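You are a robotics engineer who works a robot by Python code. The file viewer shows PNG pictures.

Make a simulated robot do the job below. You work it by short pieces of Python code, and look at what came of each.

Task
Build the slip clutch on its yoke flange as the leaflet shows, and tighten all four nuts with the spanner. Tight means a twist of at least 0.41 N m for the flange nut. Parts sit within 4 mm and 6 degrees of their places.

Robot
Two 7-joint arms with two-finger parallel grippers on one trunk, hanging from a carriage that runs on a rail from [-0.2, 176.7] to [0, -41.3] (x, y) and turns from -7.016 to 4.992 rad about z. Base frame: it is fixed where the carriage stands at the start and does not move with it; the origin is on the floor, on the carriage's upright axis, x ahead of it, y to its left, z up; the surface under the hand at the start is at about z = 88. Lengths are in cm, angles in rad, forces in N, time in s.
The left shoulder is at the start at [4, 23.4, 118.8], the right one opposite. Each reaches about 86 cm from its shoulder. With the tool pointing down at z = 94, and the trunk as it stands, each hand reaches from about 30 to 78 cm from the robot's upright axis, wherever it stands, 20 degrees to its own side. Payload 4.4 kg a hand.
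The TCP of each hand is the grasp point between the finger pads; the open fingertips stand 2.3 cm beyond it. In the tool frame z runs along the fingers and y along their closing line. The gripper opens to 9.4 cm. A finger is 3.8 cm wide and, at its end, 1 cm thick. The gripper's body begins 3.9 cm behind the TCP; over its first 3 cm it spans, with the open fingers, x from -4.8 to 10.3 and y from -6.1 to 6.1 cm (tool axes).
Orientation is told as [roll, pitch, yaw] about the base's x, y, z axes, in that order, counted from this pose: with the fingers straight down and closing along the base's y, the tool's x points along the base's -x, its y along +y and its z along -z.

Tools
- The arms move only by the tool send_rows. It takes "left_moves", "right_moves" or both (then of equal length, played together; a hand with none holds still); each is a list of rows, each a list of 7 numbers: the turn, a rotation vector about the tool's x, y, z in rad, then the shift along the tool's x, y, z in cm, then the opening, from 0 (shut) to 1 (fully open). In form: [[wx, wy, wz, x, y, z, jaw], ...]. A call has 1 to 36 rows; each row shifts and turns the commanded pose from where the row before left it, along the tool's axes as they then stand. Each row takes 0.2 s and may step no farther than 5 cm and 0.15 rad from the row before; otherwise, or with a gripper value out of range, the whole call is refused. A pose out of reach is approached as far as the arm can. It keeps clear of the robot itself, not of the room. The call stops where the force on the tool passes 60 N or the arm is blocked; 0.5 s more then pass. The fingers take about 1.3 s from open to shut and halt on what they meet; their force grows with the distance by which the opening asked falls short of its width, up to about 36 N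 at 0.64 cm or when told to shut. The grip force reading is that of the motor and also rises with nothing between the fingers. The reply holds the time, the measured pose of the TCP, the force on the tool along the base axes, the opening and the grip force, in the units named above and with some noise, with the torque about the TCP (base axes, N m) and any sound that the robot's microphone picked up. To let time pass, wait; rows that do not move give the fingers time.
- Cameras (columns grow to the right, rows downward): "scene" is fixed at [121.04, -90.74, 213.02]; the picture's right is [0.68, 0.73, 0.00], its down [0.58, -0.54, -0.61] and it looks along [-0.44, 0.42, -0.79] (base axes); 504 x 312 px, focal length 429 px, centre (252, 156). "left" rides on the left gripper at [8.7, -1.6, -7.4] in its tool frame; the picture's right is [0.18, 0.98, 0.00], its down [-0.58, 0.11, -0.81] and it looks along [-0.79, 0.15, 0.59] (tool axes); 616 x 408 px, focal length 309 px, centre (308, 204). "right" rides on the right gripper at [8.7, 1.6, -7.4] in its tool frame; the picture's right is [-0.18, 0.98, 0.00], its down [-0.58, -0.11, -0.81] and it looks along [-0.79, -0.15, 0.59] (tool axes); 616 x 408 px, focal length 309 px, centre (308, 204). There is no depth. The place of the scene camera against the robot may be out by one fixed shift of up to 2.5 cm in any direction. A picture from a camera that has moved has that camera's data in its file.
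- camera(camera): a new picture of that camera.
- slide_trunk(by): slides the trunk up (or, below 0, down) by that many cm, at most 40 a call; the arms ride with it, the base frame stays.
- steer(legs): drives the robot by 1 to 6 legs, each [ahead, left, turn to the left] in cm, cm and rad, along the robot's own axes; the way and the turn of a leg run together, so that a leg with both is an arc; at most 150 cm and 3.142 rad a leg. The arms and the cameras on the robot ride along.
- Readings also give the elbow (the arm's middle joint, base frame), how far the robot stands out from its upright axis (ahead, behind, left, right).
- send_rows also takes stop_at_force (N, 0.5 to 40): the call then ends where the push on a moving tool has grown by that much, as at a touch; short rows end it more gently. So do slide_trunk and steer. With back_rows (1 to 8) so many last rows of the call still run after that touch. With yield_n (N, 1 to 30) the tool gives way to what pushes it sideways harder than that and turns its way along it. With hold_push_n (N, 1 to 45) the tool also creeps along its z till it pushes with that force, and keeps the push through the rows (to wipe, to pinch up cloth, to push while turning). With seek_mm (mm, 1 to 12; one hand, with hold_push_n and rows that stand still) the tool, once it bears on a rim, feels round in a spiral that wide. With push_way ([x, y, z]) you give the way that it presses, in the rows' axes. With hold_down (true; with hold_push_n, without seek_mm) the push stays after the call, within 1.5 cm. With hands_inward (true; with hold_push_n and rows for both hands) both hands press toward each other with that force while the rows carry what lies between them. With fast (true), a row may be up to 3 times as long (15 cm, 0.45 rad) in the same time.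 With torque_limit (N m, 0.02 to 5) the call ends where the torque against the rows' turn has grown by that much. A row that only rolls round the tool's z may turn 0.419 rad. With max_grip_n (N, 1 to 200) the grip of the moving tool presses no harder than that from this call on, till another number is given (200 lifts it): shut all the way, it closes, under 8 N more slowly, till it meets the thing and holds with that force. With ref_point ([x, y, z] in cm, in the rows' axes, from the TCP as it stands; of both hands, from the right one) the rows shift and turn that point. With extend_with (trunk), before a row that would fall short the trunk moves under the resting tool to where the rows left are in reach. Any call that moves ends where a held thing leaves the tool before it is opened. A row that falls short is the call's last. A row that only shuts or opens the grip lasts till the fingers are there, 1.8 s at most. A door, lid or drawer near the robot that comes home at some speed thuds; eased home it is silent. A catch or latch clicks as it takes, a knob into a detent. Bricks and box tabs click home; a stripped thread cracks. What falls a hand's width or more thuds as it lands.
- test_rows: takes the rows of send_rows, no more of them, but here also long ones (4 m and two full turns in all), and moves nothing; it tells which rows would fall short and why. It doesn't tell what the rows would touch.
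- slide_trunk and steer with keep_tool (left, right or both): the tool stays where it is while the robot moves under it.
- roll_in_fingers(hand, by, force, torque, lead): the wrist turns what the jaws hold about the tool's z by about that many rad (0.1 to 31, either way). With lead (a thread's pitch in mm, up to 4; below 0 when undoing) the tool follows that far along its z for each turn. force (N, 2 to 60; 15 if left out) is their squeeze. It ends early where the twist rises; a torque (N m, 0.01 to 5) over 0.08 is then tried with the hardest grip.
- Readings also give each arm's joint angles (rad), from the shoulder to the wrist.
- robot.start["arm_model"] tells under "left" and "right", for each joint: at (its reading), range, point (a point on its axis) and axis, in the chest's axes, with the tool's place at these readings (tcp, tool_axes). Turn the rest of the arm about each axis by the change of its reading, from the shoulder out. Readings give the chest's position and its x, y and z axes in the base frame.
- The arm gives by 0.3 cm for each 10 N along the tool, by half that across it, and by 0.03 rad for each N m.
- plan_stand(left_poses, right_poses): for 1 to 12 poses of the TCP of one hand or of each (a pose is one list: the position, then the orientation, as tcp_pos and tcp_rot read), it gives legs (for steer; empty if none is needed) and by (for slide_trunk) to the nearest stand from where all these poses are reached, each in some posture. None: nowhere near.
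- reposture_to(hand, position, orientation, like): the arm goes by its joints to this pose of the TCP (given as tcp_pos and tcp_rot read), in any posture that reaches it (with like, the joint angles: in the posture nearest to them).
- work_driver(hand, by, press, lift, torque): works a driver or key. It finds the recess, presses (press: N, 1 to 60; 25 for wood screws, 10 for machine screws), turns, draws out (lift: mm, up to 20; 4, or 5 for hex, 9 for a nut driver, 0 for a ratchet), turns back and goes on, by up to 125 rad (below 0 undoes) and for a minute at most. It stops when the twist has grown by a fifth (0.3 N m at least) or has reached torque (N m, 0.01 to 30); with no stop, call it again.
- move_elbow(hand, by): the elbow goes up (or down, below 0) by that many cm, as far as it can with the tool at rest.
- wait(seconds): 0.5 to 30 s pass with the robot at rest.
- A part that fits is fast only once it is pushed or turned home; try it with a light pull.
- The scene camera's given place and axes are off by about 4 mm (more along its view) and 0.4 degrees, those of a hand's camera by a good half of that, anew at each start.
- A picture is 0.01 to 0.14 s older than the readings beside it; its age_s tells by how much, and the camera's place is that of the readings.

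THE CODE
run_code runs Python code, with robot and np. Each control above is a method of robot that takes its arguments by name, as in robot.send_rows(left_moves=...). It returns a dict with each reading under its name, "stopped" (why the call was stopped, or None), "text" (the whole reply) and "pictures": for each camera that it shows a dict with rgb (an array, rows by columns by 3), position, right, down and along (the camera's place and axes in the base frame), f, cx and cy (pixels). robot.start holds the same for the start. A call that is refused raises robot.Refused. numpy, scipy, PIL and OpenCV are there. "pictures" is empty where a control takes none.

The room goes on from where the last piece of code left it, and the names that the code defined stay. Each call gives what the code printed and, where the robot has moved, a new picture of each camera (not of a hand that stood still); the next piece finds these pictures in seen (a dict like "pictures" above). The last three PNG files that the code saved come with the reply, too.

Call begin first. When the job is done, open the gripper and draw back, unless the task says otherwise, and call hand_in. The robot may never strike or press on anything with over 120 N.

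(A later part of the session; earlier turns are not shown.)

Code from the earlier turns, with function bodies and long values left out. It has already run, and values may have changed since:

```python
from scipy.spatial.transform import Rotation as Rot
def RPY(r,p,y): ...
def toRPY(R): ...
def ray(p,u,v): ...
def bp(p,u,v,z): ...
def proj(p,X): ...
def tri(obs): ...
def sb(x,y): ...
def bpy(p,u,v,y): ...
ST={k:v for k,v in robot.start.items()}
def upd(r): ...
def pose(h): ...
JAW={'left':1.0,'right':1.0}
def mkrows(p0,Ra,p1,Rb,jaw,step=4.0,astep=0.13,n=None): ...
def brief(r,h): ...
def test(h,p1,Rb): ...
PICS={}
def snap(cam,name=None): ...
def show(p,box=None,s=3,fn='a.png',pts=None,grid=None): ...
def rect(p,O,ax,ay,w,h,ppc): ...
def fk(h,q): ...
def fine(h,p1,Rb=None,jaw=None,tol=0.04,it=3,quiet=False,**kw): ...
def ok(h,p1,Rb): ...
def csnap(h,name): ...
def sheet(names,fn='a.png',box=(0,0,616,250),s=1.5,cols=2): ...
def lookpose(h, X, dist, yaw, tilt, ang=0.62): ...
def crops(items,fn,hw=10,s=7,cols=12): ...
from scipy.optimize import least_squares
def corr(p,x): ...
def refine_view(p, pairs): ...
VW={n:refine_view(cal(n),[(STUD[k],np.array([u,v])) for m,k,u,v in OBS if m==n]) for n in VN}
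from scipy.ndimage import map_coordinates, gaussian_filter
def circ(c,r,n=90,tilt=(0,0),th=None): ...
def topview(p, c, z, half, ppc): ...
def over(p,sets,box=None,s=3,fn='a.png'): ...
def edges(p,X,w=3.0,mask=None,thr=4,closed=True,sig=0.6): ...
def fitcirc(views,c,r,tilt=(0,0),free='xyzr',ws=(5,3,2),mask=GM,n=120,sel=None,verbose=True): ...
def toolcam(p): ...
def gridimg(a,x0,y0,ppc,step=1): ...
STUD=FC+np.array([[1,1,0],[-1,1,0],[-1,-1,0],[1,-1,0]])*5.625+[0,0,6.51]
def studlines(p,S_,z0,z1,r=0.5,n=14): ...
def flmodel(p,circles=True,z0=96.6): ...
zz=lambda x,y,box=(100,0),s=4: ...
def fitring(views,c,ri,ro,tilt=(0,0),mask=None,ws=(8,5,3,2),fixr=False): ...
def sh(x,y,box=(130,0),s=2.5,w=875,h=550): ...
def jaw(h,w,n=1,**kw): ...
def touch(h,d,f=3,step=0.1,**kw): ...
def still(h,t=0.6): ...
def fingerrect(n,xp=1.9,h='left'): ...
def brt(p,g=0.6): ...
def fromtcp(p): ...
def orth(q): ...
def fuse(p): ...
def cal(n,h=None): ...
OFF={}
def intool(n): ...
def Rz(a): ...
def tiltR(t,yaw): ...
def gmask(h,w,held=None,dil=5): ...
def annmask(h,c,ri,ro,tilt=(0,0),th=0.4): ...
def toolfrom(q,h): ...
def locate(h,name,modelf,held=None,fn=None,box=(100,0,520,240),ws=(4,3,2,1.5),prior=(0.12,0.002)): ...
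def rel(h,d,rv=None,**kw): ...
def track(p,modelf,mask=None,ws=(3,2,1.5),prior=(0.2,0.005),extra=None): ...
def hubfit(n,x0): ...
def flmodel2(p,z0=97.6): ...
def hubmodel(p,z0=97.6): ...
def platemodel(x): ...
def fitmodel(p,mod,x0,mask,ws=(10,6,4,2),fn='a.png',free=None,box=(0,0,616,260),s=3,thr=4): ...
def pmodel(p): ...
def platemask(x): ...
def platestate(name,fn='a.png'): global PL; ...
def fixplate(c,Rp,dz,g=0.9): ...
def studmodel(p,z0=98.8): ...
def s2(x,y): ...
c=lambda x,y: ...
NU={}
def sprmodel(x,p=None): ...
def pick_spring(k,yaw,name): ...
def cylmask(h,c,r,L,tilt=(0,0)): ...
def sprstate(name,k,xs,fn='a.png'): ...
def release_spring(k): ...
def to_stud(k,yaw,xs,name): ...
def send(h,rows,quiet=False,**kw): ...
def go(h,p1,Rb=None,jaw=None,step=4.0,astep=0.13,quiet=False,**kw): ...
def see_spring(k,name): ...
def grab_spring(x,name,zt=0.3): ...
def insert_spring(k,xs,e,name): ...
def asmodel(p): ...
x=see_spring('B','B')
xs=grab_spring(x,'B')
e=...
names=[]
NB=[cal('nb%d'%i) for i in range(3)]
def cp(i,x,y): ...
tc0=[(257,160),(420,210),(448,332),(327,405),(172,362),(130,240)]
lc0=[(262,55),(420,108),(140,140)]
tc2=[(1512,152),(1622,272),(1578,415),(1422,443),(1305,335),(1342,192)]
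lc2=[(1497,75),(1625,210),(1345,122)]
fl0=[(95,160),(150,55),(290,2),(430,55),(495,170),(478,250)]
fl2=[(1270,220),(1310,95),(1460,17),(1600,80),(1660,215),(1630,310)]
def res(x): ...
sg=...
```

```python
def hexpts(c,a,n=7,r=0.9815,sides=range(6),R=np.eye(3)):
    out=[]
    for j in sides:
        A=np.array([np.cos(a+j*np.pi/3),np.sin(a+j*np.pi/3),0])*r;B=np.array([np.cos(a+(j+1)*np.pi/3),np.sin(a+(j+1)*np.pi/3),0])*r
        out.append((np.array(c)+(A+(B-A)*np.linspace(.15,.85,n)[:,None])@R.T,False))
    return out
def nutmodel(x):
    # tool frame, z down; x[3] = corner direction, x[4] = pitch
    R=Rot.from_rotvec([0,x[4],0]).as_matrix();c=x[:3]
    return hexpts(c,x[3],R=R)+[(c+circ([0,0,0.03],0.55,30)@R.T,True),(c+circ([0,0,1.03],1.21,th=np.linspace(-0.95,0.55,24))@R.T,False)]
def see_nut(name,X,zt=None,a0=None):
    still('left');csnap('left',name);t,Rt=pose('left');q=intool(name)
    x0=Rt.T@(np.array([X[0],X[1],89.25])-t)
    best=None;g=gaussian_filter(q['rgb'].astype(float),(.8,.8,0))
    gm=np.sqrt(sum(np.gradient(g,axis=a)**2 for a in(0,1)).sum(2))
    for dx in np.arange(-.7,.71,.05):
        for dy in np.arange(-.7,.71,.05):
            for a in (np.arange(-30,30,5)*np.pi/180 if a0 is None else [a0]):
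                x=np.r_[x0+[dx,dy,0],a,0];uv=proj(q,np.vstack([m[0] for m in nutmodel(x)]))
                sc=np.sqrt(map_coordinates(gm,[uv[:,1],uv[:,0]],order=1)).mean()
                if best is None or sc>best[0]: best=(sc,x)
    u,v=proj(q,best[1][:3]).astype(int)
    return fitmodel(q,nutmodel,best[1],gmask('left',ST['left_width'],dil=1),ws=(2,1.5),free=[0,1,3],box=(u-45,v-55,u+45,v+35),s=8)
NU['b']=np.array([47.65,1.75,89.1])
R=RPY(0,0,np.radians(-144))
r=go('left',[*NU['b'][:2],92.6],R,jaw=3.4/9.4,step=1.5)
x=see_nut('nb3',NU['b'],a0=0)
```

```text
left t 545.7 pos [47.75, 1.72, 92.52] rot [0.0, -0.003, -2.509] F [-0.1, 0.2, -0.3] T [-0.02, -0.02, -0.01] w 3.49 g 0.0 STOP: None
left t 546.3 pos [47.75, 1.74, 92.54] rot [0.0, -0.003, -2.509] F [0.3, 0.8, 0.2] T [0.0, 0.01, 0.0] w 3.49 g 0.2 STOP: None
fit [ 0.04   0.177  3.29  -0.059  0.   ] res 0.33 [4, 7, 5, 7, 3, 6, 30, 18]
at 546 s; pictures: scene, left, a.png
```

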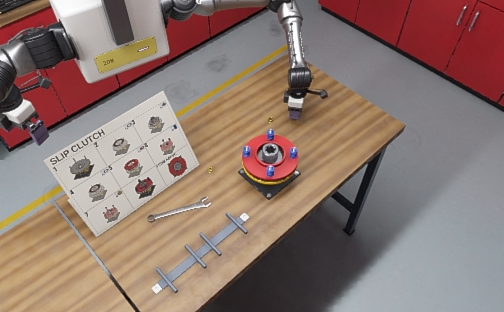

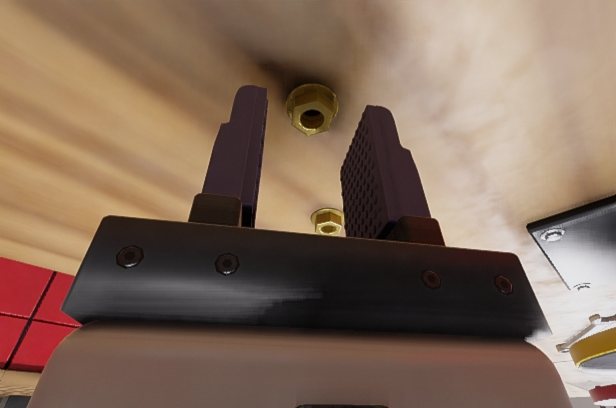

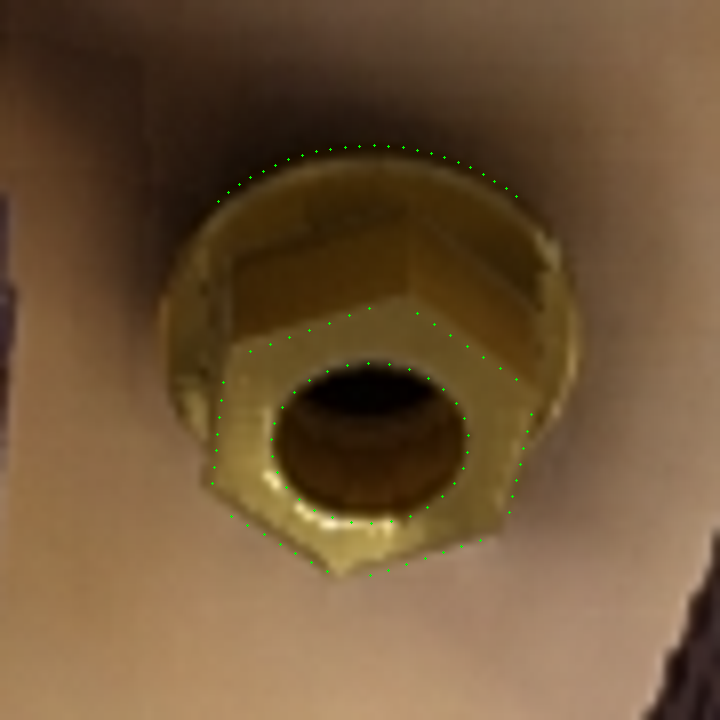

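```python
def grab_nut(x,name):
    p,R=pose('left')
    r=go('left',p+R@np.array([x[0],x[1],x[2]-2.0]),R@Rz(x[3]*0.7),step=0.5,quiet=True)
    r=jaw('left',2.05,3,quiet=True)
    r=touch('left',[0,0,-1.0],f=2.5,step=0.05)
    r=jaw('left',0,3,max_grip_n=22)
    r=rel('left',[0,0,2.5],step=0.8,quiet=True); still('left'); csnap('left',name)
    return nutinhand(name)
def nutinhand(name,z=1.52,fn='b.png'):
    q=intool(name);g=gaussian_filter(q['rgb'].astype(float),(.8,.8,0));gm=np.sqrt(sum(np.gradient(g,axis=a)**2 for a in(0,1)).sum(2));best=None
    mod=lambda x:[m for i,m in enumerate(nutmodel(x)) if i not in(1,4)]
    for dx in np.arange(-.7,.71,.03):
        x=np.array([dx,0,z,0,0]);uv=proj(q,np.vstack([m[0] for m in mod(x)]));sc=np.sqrt(map_coordinates(gm,[uv[:,1],uv[:,0]],order=1)).mean()
        if best is None or sc>best[0]: best=(sc,x)
    return fitmodel(q,mod,best[1],None,ws=(2,1.5),free=[0,1],box=(262,95,352,185),s=9,fn=fn,thr=2)
xn=grab_nut(x*[1,1,1,0,1],'nb4')
```

```text
left t 552.7 pos [47.72, 1.67, 90.36] rot [0.0, -0.003, -2.509] F [0.6, -1.1, 0.3] T [-0.02, 0.01, 0.02] w 2.0 g 0.1 STOP: stopped in row 17 (left hand): the force on the tool changed by as much as was asked; the commanded pose now lies on the row's line, as far along as the tool got
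left t 553.8 pos [47.72, 1.68, 90.37] rot [0.0, -0.003, -2.509] F [-0.5, 0.4, 0.0] T [-0.04, 0.01, -0.01] w 1.64 g 20.4 STOP: None
left t 555.6 pos [47.85, 1.58, 92.95] rot [0.0, -0.003, -2.509] F [0.2, 0.4, -0.3] T [-0.03, 0.0, 0.01] w 1.64 g 20.3 STOP: None
fit [-0.166  0.045  1.52   0.     0.   ] res 0.32 [4, 7, 5, 7, 30, 16]
at 556 s; pictures: scene, left, b.png
```

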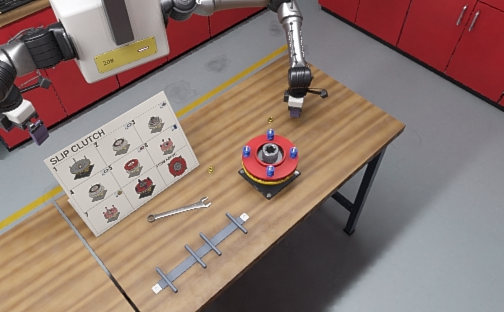

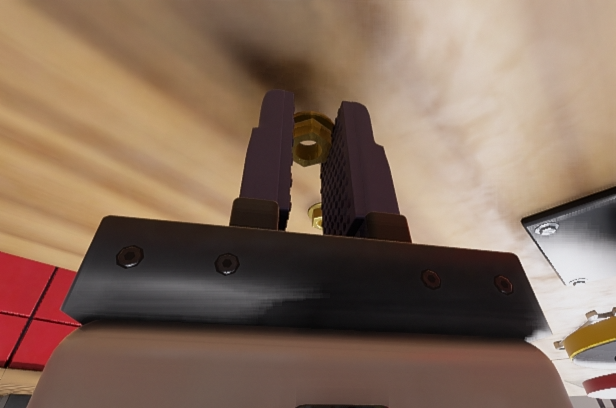

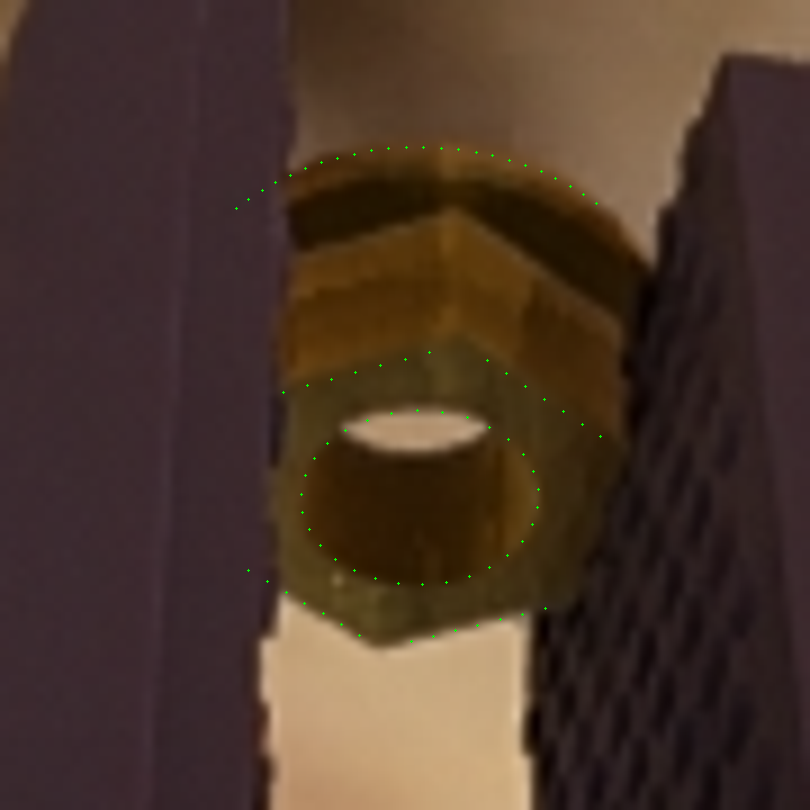

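```python
r=rel('left',[0,0,-2.0],step=0.8,quiet=True)
r=touch('left',[0,0,-1.0],f=2.5,step=0.05)
r=jaw('left',3.4,3); still('left'); csnap('left','nb5')
r=touch('left',[0,0,-0.8],f=2.5,step=0.04); still('left'); csnap('left','nb6')
for n,z,fn in(('nb5',1.52,'a.png'),('nb6',1.23,'b.png')):
    x=fitmodel(intool(n),nutmodel,[-0.1,0.04,z,0,0],None,ws=(4,2,1.5),free=[0,1,3],box=(262,95,352,185),s=9,fn=fn,thr=2)
```

```text
left t 559.1 pos [47.72, 1.8, 90.55] rot [0.0, -0.003, -2.509] F [-0.3, 0.2, 1.0] T [-0.03, 0.0, -0.06] w 1.64 g 19.6 STOP: stopped in row 11 (left hand): the force on the tool changed by as much as was asked; the commanded pose now lies on the row's line, as far along as the tool got
left t 560.3 pos [47.72, 1.81, 90.54] rot [0.0, -0.003, -2.509] F [-0.2, 0.0, 0.0] T [0.03, -0.03, 0.0] w 3.44 g 0.0 STOP: None
left t 560.9 pos [47.72, 1.8, 90.54] rot [0.0, -0.003, -2.509] F [0.3, -0.2, -0.2] T [-0.05, 0.01, 0.0] w 3.44 g 0.1 STOP: None
left t 563.1 pos [47.6, 1.59, 90.29] rot [0.0, -0.003, -2.509] F [-0.8, -0.7, 0.3] T [0.02, 0.01, 0.02] w 3.44 g 0.0 STOP: stopped in row 9 (left hand): the force on the tool changed by as much as was asked; the commanded pose now lies on the row's line, as far along as the tool got
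left t 563.8 pos [47.6, 1.59, 90.29] rot [0.0, -0.003, -2.509] F [0.1, 0.1, 0.1] T [0.05, -0.05, -0.02] w 3.45 g 0.1 STOP: None
fit [-0.199  0.038  1.52  -0.107  0.   ] res 0.19 [1, 5, 6, 5, 5, 1, 30, 24]
fit [-0.141  0.002  1.23   0.019  0.   ] res 0.35 [1, 7, 7, 4, 6, 0, 30, 24]
at 564 s; pictures: scene, left, a.png, b.png
```

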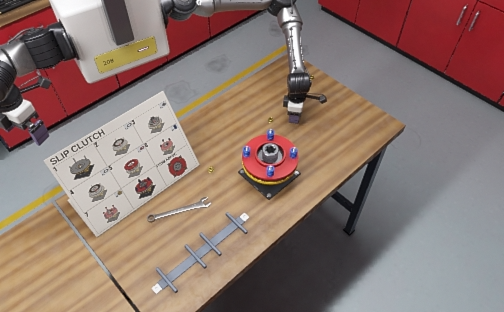

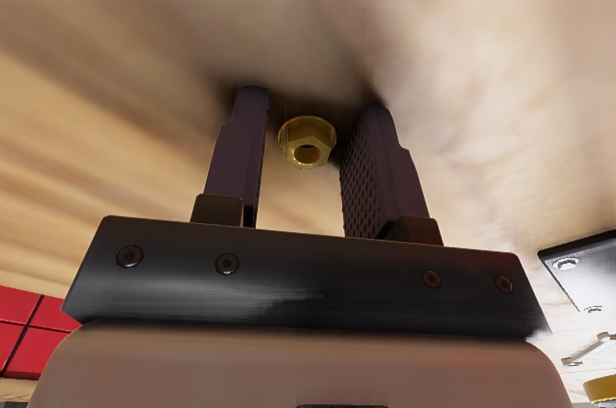

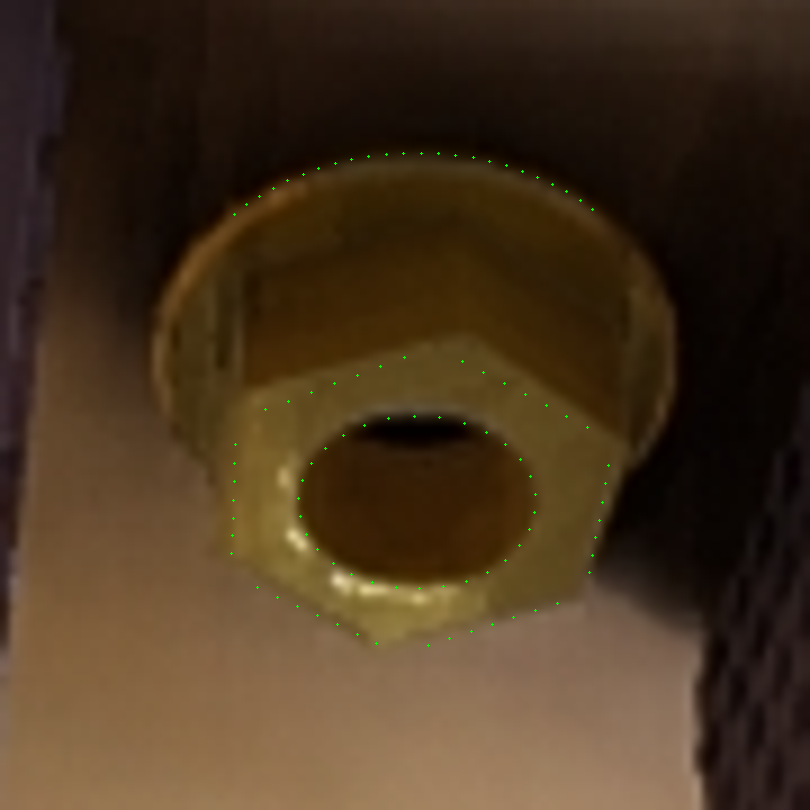

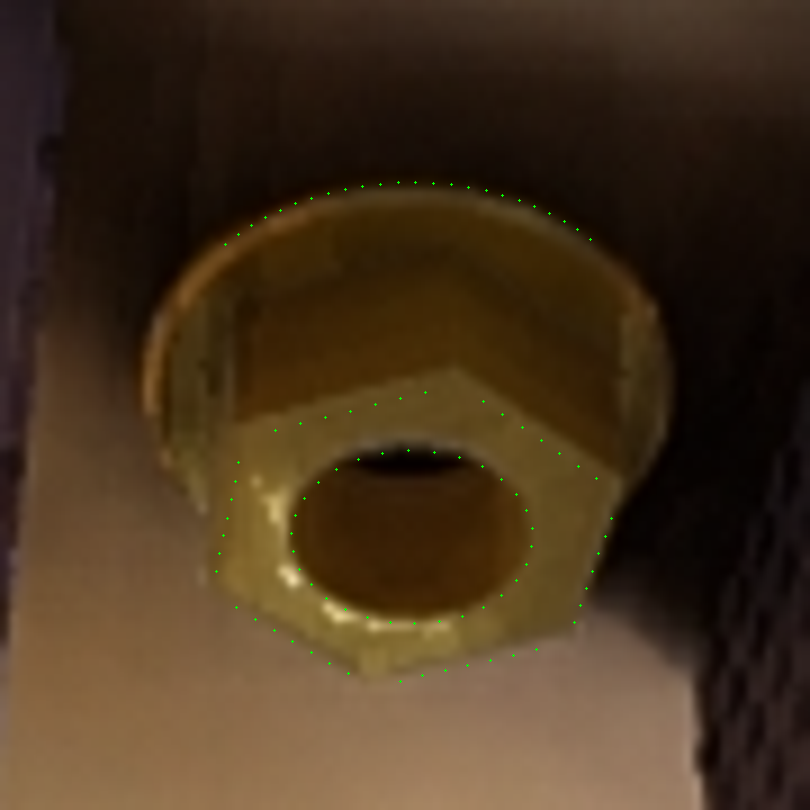

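```python
q=intool('nb6');z9=lambda x,y:np.array(zz(x,y,(262,95),9))
tc=[(455,366),(623,482),(578,632),(370,680),(205,580),(228,428)];lc=[(462,245)];fs=[(200,262),(410,183),(600,243),(300,203),(520,200)];fw=[(143,370),(672,380)]
def bpz(p,u,v,z): o,d=ray(p,u,v);return o+d*(z-o[2])/d[2]
def res(x):
    c=np.array([x[0],x[1],2.3-x[2]]);an=x[3]+np.arange(6)*np.pi/3
    P6=c+x[4]*np.stack([np.cos(an),np.sin(an),0*an],1)
    out=[proj(q,P6[j])-z9(*tc[j]) for j in range(6)]+[proj(q,[*P6[0][:2],2.3-x[6]])-z9(*lc[0])]
    out+=[[(np.linalg.norm((bpz(q,*z9(*f),2.3)-c)[:2])-x[5])*20] for f in fs]
    uv=proj(q,circ([x[0],x[1],2.18],x[5],200));out+=[[uv[:,0].min()-z9(*fw[0])[0],uv[:,0].max()-z9(*fw[1])[0]]]
    return np.concatenate(out)
s=least_squares(res,[0,0,1.07,0,0.98,1.21,0.25]);print(s.x,s.fun.round(1))
```

```text
[-0.231  0.017  0.91   0.008  1.031  1.263  0.116] [ 0.1 -0.1  0.3 -0.3 -0.7  0.2  0.1  0.2 -0.1  0.6  0.7 -0.5 -0.9  0.   0.  -0.   0.1 -0.2  0.1  0.3  0.3]
at 564 s; pictures: none, as the robot has not moved
```

```python
def nutmodel(x):
    R=Rot.from_rotvec([0,x[4],0]).as_matrix();c=x[:3]
    return hexpts(c,x[3],r=1.01,R=R)+[(c+circ([0,0,0.02],0.555,30)@R.T,True),(c+circ([0,0,0.92],1.245,th=np.linspace(-0.95,0.55,24))@R.T,False)]
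ZN=1.48
p,R=pose('left')
r=go('left',p+R@np.array([-0.12,0.02,-0.6]),step=0.5,quiet=True)
r=jaw('left',2.05,3,quiet=True)
r=touch('left',[0,0,-1.0],f=2.5,step=0.05)
r=jaw('left',0,3,max_grip_n=22)
r=rel('left',[0,0,2.5],step=0.8,quiet=True); still('left'); csnap('left','nb7')
xn=nutinhand('nb7',ZN)
def nutstate(name,k,xn,fn='a.png'):
    t,R=locate('left',name,asmodel,cylmask('left',xn[:3],1.3,1.0),ws=(8,5,3,2,1.5),prior=(0.2,0.005))
    b=t+R@(xn[:3]*[1,0,1]+[0,0,0.94])
    print('nut bottom - stud tip',b-STUD[k],'tool axis',R[:,2].round(4),'F',ST['left_wrist_force'])
    if fn: over(VW[name],[m[0] for m in asmodel(VW[name])],(100,0,520,240),4,fn)
    return b-STUD[k],R
def nut_to_stud(k,yaw,xn,name):
    p,R=pose('left'); r=go('left',[p[0],p[1],109],quiet=True)
    R=RPY(0,0,yaw);tg=STUD[k]+OFF['left']-R@[xn[0],0,0]
    r=go('left',[tg[0],tg[1],109],R,quiet=True)
    r=go('left',[tg[0],tg[1],106.3],R,step=1.5);print(ST['left_joint angles'])
    return nutstate(name,k,xn)
e,R=nut_to_stud(0,-2.36,xn,'nb8')
```

```text
left t 569.2 pos [47.77, 1.54, 90.54] rot [0.0, -0.003, -2.509] F [0.9, 0.0, 0.8] T [0.02, 0.04, -0.02] w 2.04 g 0.1 STOP: stopped in row 11 (left hand): the force on the tool changed by as much as was asked; the commanded pose now lies on the row's line, as far along as the tool got
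left t 570.4 pos [47.77, 1.55, 90.54] rot [0.0, -0.003, -2.509] F [0.5, -0.2, -0.2] T [0.0, 0.0, 0.01] w 1.65 g 20.1 STOP: None
left t 572.2 pos [47.6, 1.52, 92.9] rot [0.0, -0.003, -2.509] F [0.6, -0.3, -0.5] T [-0.02, -0.02, -0.03] w 1.65 g 20.3 STOP: None
fit [0.023 0.036 1.48  0.    0.   ] res 0.21 [6, 7, 5, 6, 29, 16]
left t 576.2 pos [65.79, -18.72, 106.39] rot [0.0, 0.002, -2.359] F [0.2, 0.1, 1.4] T [0.04, 0.02, -0.02] w 1.64 g 20.8 STOP: None
[1.225, 0.789, -1.19, 1.398, 1.309, -1.655, -1.613]
nb8 tool(vis) [ 65.675 -18.94  106.17 ] rpy [-0.001  0.004 -2.361] read [ 65.78 -18.7  106.42] res 0.22 n 143
nut bottom - stud tip [ 0.14 -0.1   0.91] tool axis [ 0.002  0.004 -1.   ] F [0.1, 0.3, -0.1]
at 577 s; pictures: scene, left, b.png, a.png
```

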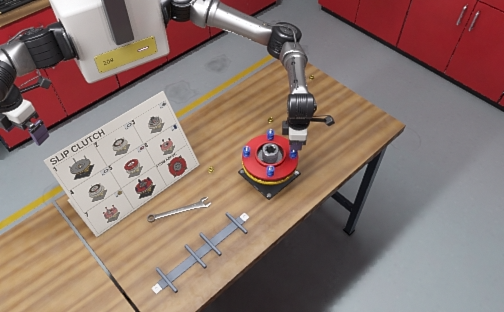

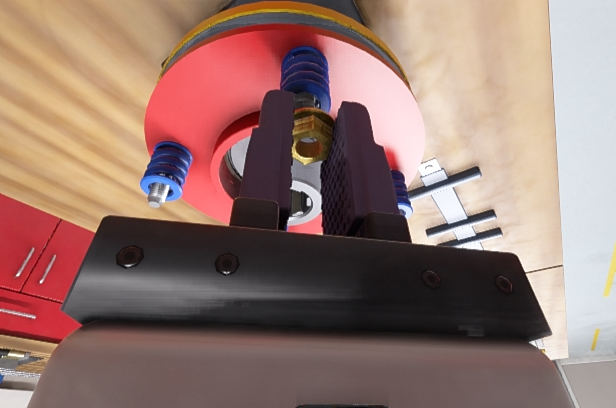

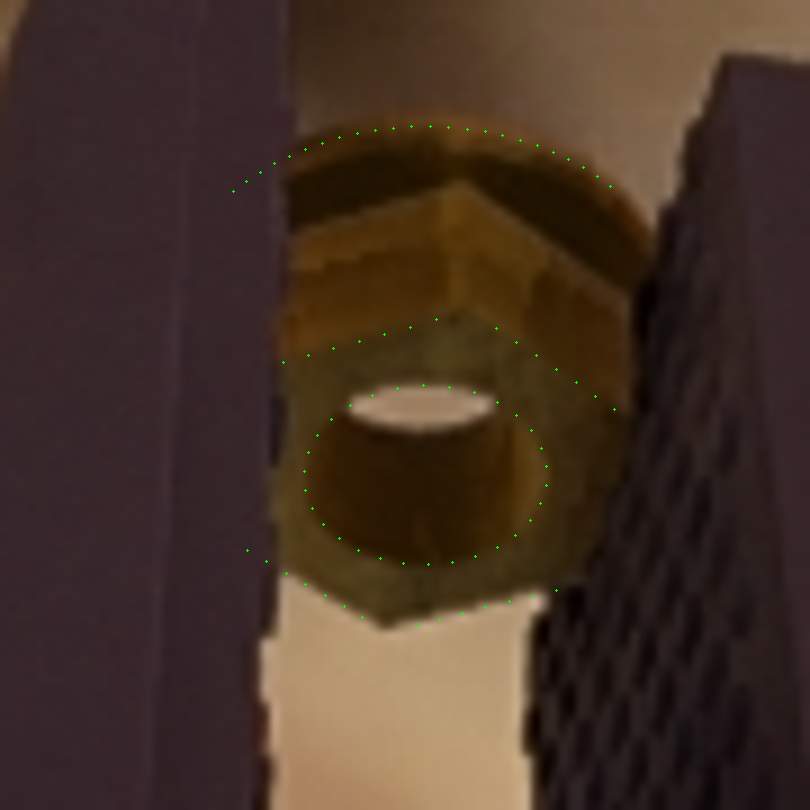

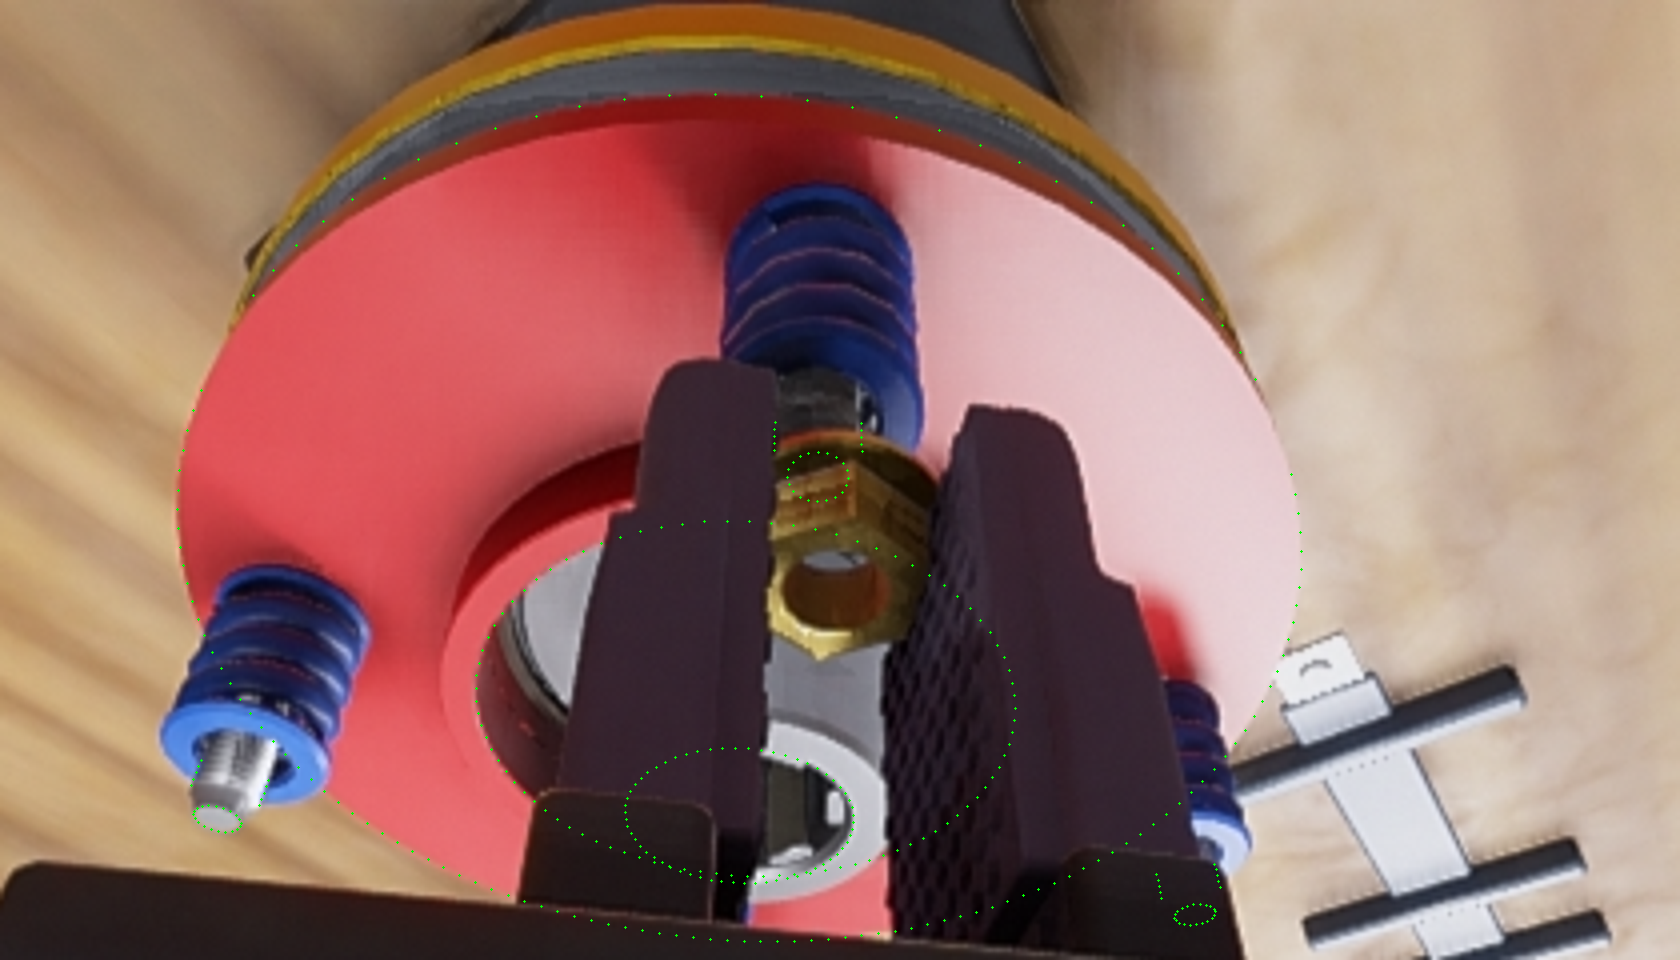

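```python
def centre_nut(k,xn,e,name):
    for i in range(5):
        if np.hypot(*e[:2])<0.05 and e[2]<0.5: break
        r=rel('left',[-0.8*e[0],-0.8*e[1],-max(0.03,min(0.35,e[2]-0.25))],quiet=True)
        e,R=nutstate(name,k,xn,None)
    r=touch('left',[0,0,-(e[2]+0.9)],f=4,step=0.04)
    return nutstate(name,k,xn)
e,R=centre_nut(0,xn,e,'nb9')
```

```text
nb9 tool(vis) [ 65.681 -18.872 105.775] rpy [-0.002  0.003 -2.362] read [ 65.79 -18.69 106.  ] res 0.21 n 147
nut bottom - stud tip [ 0.144 -0.033  0.515] tool axis [ 0.001  0.003 -1.   ] F [0.3, -0.2, -0.9]
nb9 tool(vis) [ 65.597 -18.809 105.501] rpy [-0.001  0.002 -2.362] read [ 65.8  -18.54 105.67] res 0.19 n 128
nut bottom - stud tip [0.06  0.027 0.241] tool axis [ 0.001  0.002 -1.   ] F [0.3, 0.2, 0.3]
nb9 tool(vis) [ 65.588 -18.811 105.504] rpy [-0.     0.002 -2.361] read [ 65.81 -18.54 105.67] res 0.19 n 129
nut bottom - stud tip [0.053 0.024 0.244] tool axis [ 0.001  0.002 -1.   ] F [0.8, 0.2, -0.5]
nb9 tool(vis) [ 65.505 -18.884 105.387] rpy [-0.     0.003 -2.361] read [ 65.53 -18.68 105.58] res 0.21 n 128
nut bottom - stud tip [-0.03  -0.048  0.127] tool axis [ 0.002  0.002 -1.   ] F [-0.7, 0.4, -1.0]
nb9 tool(vis) [ 65.593 -18.826 105.387] rpy [-0.001  0.003 -2.363] read [ 65.78 -18.64 105.77] res 0.21 n 124
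nut bottom - stud tip [0.057 0.011 0.127] tool axis [ 0.001  0.003 -1.   ] F [-0.4, 0.3, -0.5]
left t 586.4 pos [65.43, -18.7, 105.09] rot [-0.003, 0.0, -2.363] F [-2.2, -1.8, 1.0] T [-0.03, 0.02, 0.01] w 1.64 g 20.4 STOP: stopped in row 21 (left hand): the force on the tool changed by as much as was asked; the commanded pose now lies on the row's line, as far along as the tool got
nb9 tool(vis) [ 65.464 -18.923 104.791] rpy [-0.002  0.001 -2.362] read [ 65.43 -18.7  105.09] res 0.20 n 101
nut bottom - stud tip [-0.076 -0.086 -0.469] tool axis [-0.001  0.003 -1.   ] F [-2.2, -2.0, 1.3]
at 587 s; pictures: scene, left, a.png
```

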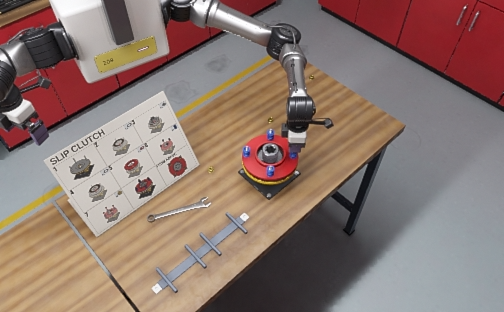

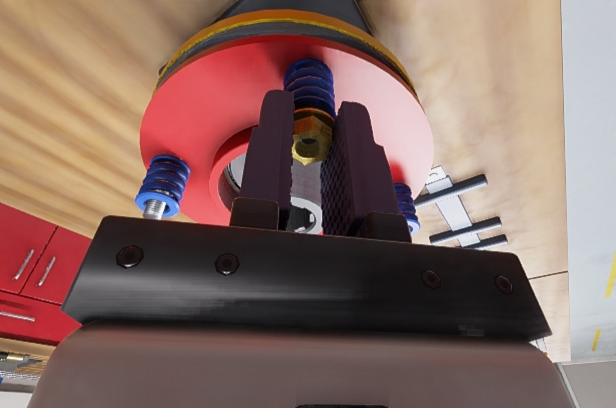

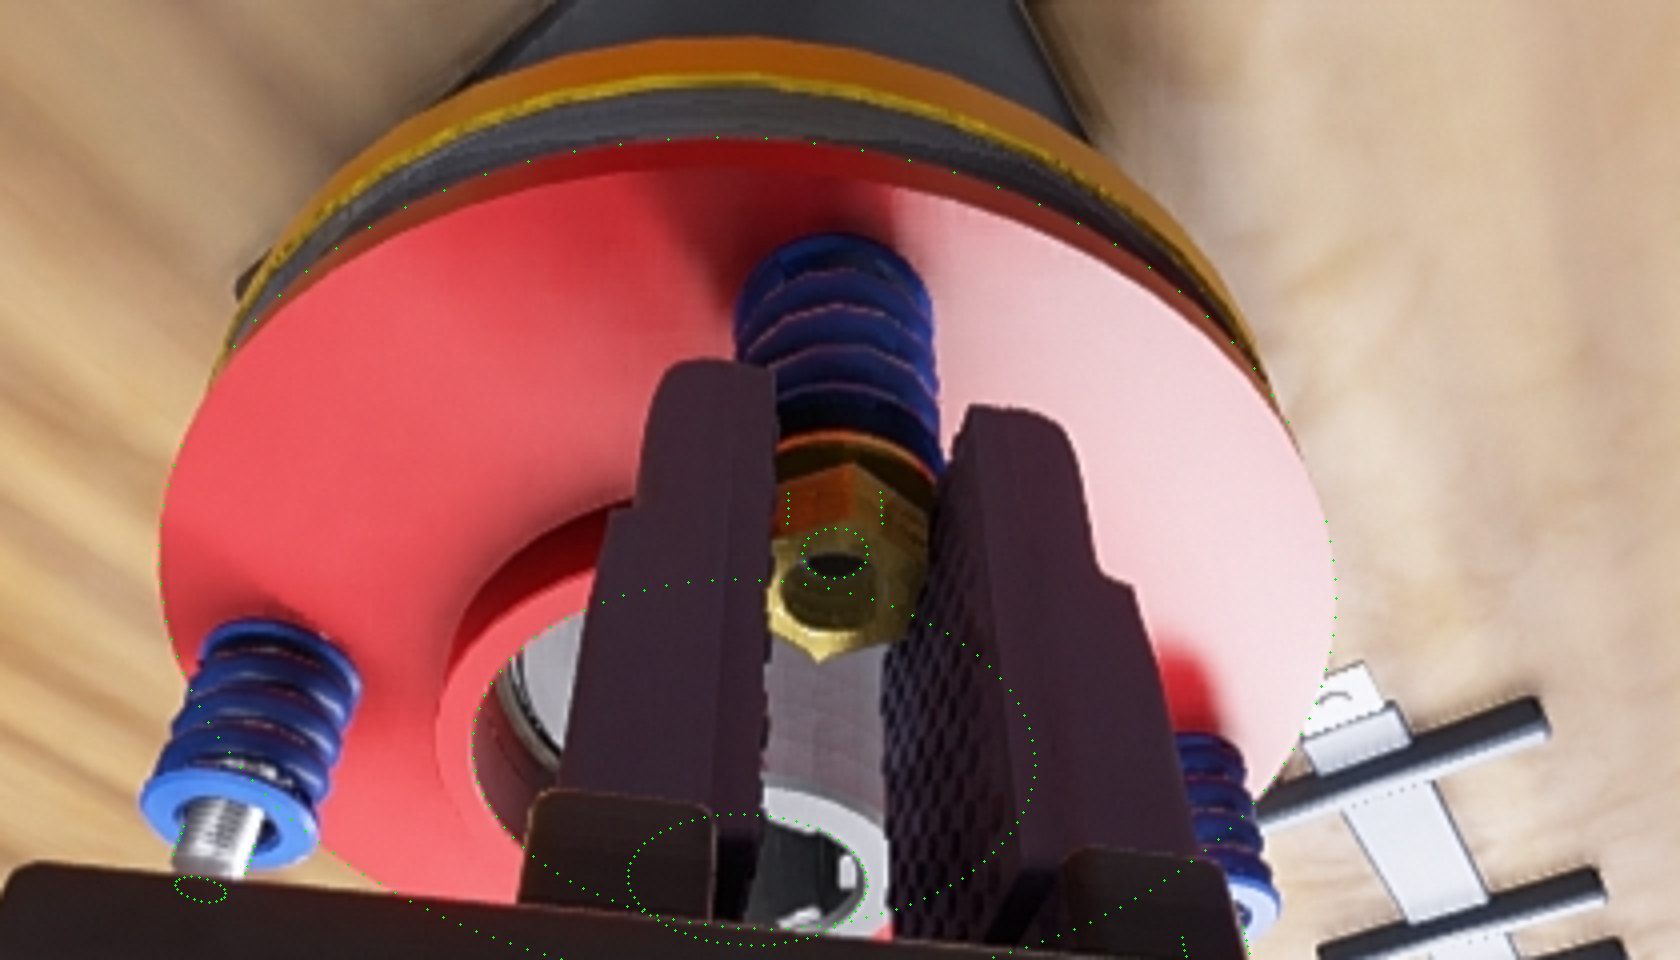

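```python
r=rel('left',[-0.04,-0.04,0]); still('left')
r=send('left',[[0,0,0.1,0,0,0,0]]*11,hold_push_n=4,ref_point=[0.13,0,0],torque_limit=0.25); print(r['text'][-300:])
e,R=nutstate('nb10',0,xn)
```

```text
left t 587.2 pos [65.43, -18.7, 105.09] rot [-0.003, 0.0, -2.363] F [-1.0, -0.8, 1.0] T [-0.01, 0.05, 0.03] w 1.64 g 20.3 STOP: None
left t 587.8 pos [65.42, -18.7, 105.09] rot [-0.003, 0.0, -2.363] F [-2.1, -1.8, 0.9] T [-0.01, 0.05, 0.0] w 1.64 g 20.3 STOP: None
left t 590.5 pos [65.43, -18.72, 105.06] rot [0.007, 0.002, 2.818] F [-2.6, -4.6, 3.4] T [0.06, 0.03, 0.01] w 1.65 g 20.0 STOP: None
a turn about the tool's z of: [0.175, -5.934]
trunk travel left (down, up): [-43.0, 34.0]
robot x, y, heading: [-0.05, -39.83, -0.194]
stands out: [71.9, 9.4, 56.0, 66.3]
chest position: [-0.04, -40.0, 129.26]
chest axes: [[0.9809, -0.1946, -0.0001], [0.1946, 0.9809, -0.0005], [0.0002, 0.0004, 1.0]]
nb10 tool(vis) [ 65.43  -18.754 104.732] rpy [0.007 0.003 2.816] read [ 65.43 -18.72 105.06] res 0.21 n 181
nut bottom - stud tip [-0.102  0.036 -0.527] tool axis [ 0.    -0.007 -1.   ] F [-3.3, -4.0, 3.5]
at 591 s; pictures: scene, left, a.png
```

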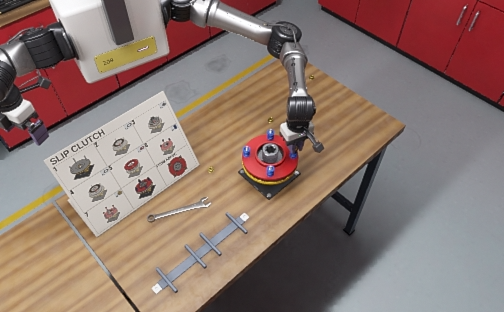

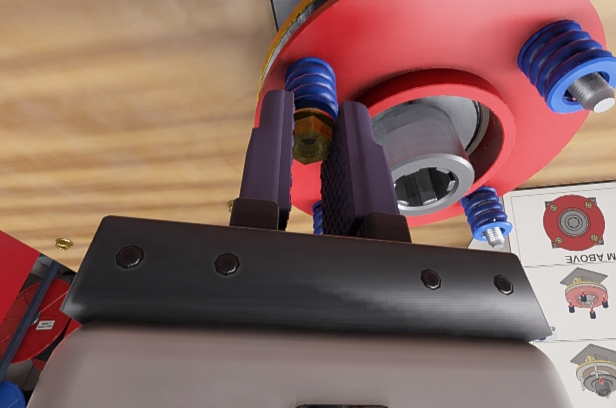

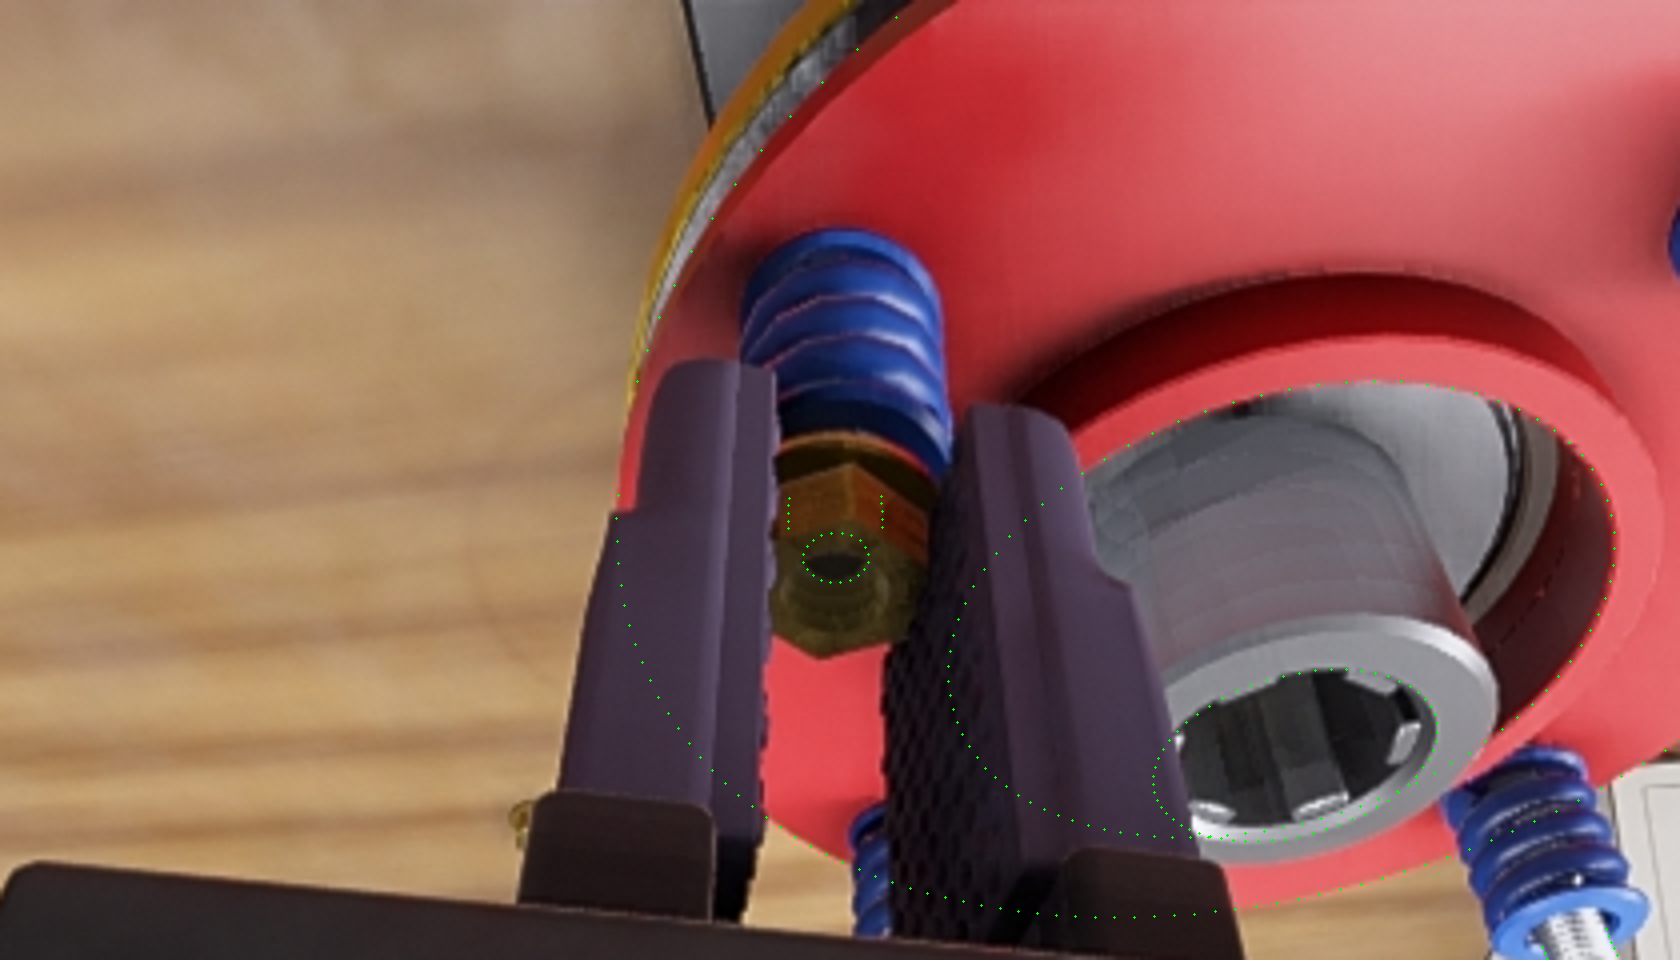

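```python
def toolstate(name,k,fn=None):
    t,R=locate('left',name,asmodel,cylmask('left',[0,0,1.3],1.3,1.0),ws=(8,5,3,2,1.5),prior=(0.2,0.005))
    print('  tool - stud tip',t-STUD[k],'axis',R[:,2].round(4),'j7',ST['left_joint angles'][6])
    if fn: show(PICS[name],(240,40,380,200),6,fn)
    return t-STUD[k],R
def centre_tool(k,name,z,tol=0.05,fn='a.png'):
    for i in range(5):
        e,R=toolstate(name,k,fn)
        if np.hypot(*e[:2])<tol and abs(e[2]-z)<0.08: break
        if i<4: r=rel('left',[-0.8*e[0],-0.8*e[1],0.8*(z-e[2])],quiet=True)
    return e
r=jaw('left',2.7,3,quiet=True)
r=rel('left',[0.05,-0.08,0.15],quiet=True)
p,R=pose('left'); r=go('left',p,RPY(0,0,ST['left_tcp_rot'][2]+2*np.pi/3))
e=centre_tool(0,'nb11',2.02)
```

```text
left t 596.9 pos [65.7, -18.54, 105.09] rot [0.0, 0.003, -1.365] F [1.0, 0.7, -0.2] T [-0.01, 0.02, 0.01] w 2.74 g 0.0 STOP: None
nb11 tool(vis) [ 65.741 -18.772 104.786] rpy [ 0.     0.002 -1.37 ] read [ 65.64 -18.44 105.03] res 0.23 n 183
  tool - stud tip [0.186 0.043 1.946] axis [-0.     0.002 -1.   ] j7 -0.648
nb11 tool(vis) [ 65.515 -18.849 104.776] rpy [ 0.     0.002 -1.37 ] read [ 65.42 -18.6  105.07] res 0.23 n 178
  tool - stud tip [-0.04  -0.034  1.936] axis [ 0.     0.002 -1.   ] j7 -0.641
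nb11 tool(vis) [ 65.576 -18.752 104.901] rpy [ 0.001  0.003 -1.369] read [ 65.49 -18.58 105.03] res 0.23 n 182
  tool - stud tip [0.021 0.063 2.061] axis [ 0.     0.003 -1.   ] j7 -0.642
nb11 tool(vis) [ 65.516 -18.823 104.904] rpy [ 0.001  0.003 -1.37 ] read [ 65.48 -18.59 105.11] res 0.22 n 181
  tool - stud tip [-0.039 -0.008  2.064] axis [ 0.     0.003 -1.   ] j7 -0.641
at 600 s; pictures: scene, left, a.png
```

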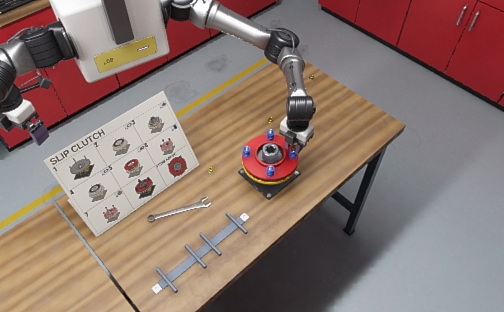

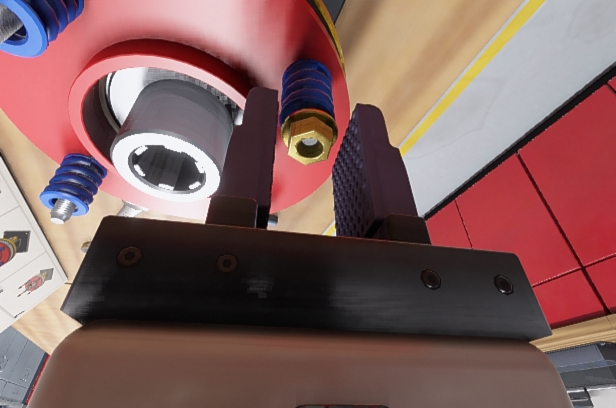

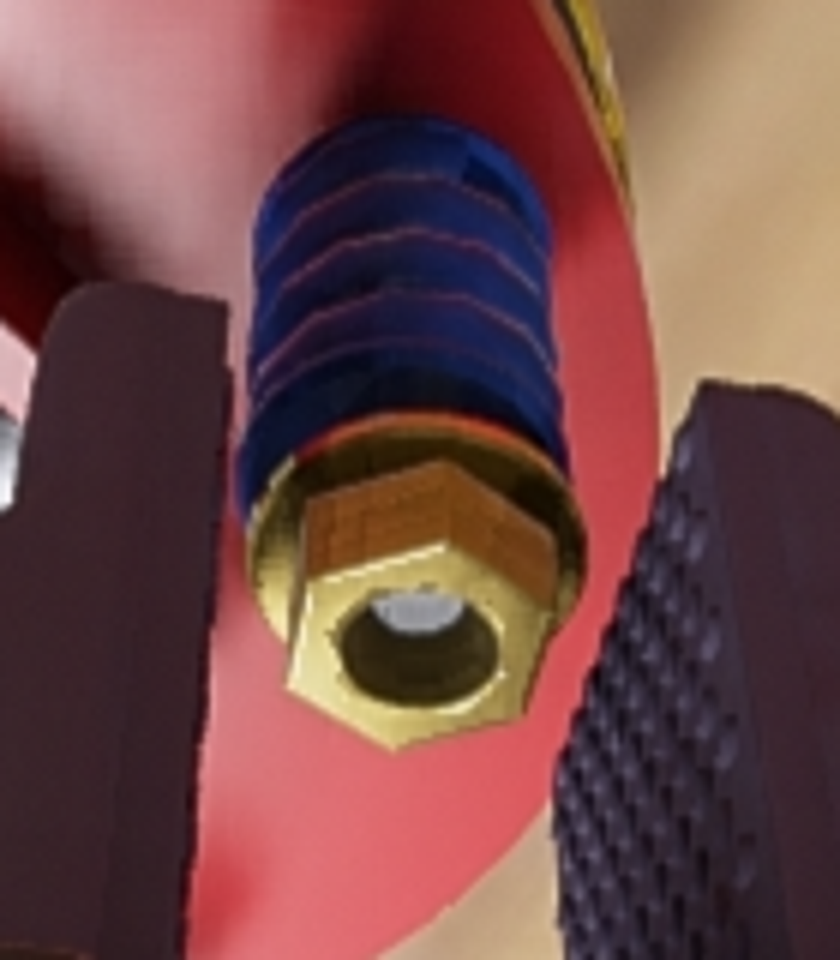

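```python
def roll(by,**kw):
    r=upd(robot.roll_in_fingers(hand='left',by=by,**kw)); brief(r,'left'); JAW['left']=r['left_width']/9.4
    L=r['text'].split('\n'); print([l for l in L if not l.startswith(('left_','right_','time','trunk','robot x','stands','chest'))], r['left_joint angles']); return r
def nutworld(name,k,z0,fn='b.png'):
    # height and angle of the nut on stud k from a tracked view
    q=VW[name];S_=STUD[k];g=gaussian_filter(q['rgb'].astype(float),(.8,.8,0));gm=np.sqrt(sum(np.gradient(g,axis=a)**2 for a in(0,1)).sum(2))
    d=q['position'][:2]-S_[:2];a_=np.arctan2(d[1],d[0])
    def mod(x):
        c=np.array([S_[0]+x[2],S_[1]+x[3],x[0]])
        return hexpts(c,x[1],r=0.99)+[(circ(c-[0,0,0.93],1.23,th=a_+np.linspace(-.9,.9,20)),False)]
    best=None
    for z in np.arange(z0-.5,z0+.5,.025):
        for a in np.radians(np.arange(0,60,3)):
            x=np.array([z,a,0,0]);uv=proj(q,np.vstack([m[0] for m in mod(x)]));sc=np.sqrt(map_coordinates(gm,[uv[:,1],uv[:,0]],order=1)).mean()
            if best is None or sc>best[0]: best=(sc,x)
    u,v=proj(q,[S_[0],S_[1],best[1][0]]).astype(int)
    x=fitmodel(q,mod,best[1],None,ws=(1.5,1.5),free=[0,1],box=(u-45,v-60,u+45,v+30),s=8,fn=fn,thr=2)
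    print('nut top z %.3f corner angle %.1f'%(x[0],np.degrees(x[1])%60));return x
x=nutworld('nb11',0,103.35)
r=roll(6.3,force=12,lead=1.5,torque=0.07)
e,R=toolstate('nb12',0,'a.png'); x=nutworld('nb12',0,103.2)
```

```text
fit [103.376   0.824   0.      0.   ] res 0.36 [6, 5, 6, 7, 5, 5, 20]
nut top z 103.376 corner angle 47.2
left t 626.9 pos [65.6, -18.72, 104.99] rot [0.003, 0.011, -1.39] F [-0.7, 0.4, 0.6] T [0.03, -0.01, -0.02] w 2.66 g 0.1 STOP: None
['fingers rolled: 6.301', 'strokes: 4'] [1.011, 0.703, -0.852, 1.401, 1.08, -1.806, -0.709]
nb12 tool(vis) [ 65.607 -18.919 104.76 ] rpy [ 0.003  0.012 -1.392] read [ 65.6  -18.72 104.99] res 0.23 n 175
  tool - stud tip [ 0.052 -0.104  1.92 ] axis [ 0.001  0.012 -1.   ] j7 -0.709
fit [103.23    0.828   0.      0.   ] res 0.46 [5, 5, 7, 7, 4, 5, 20]
nut top z 103.230 corner angle 47.5
at 627 s; pictures: scene, a.png, b.png
```

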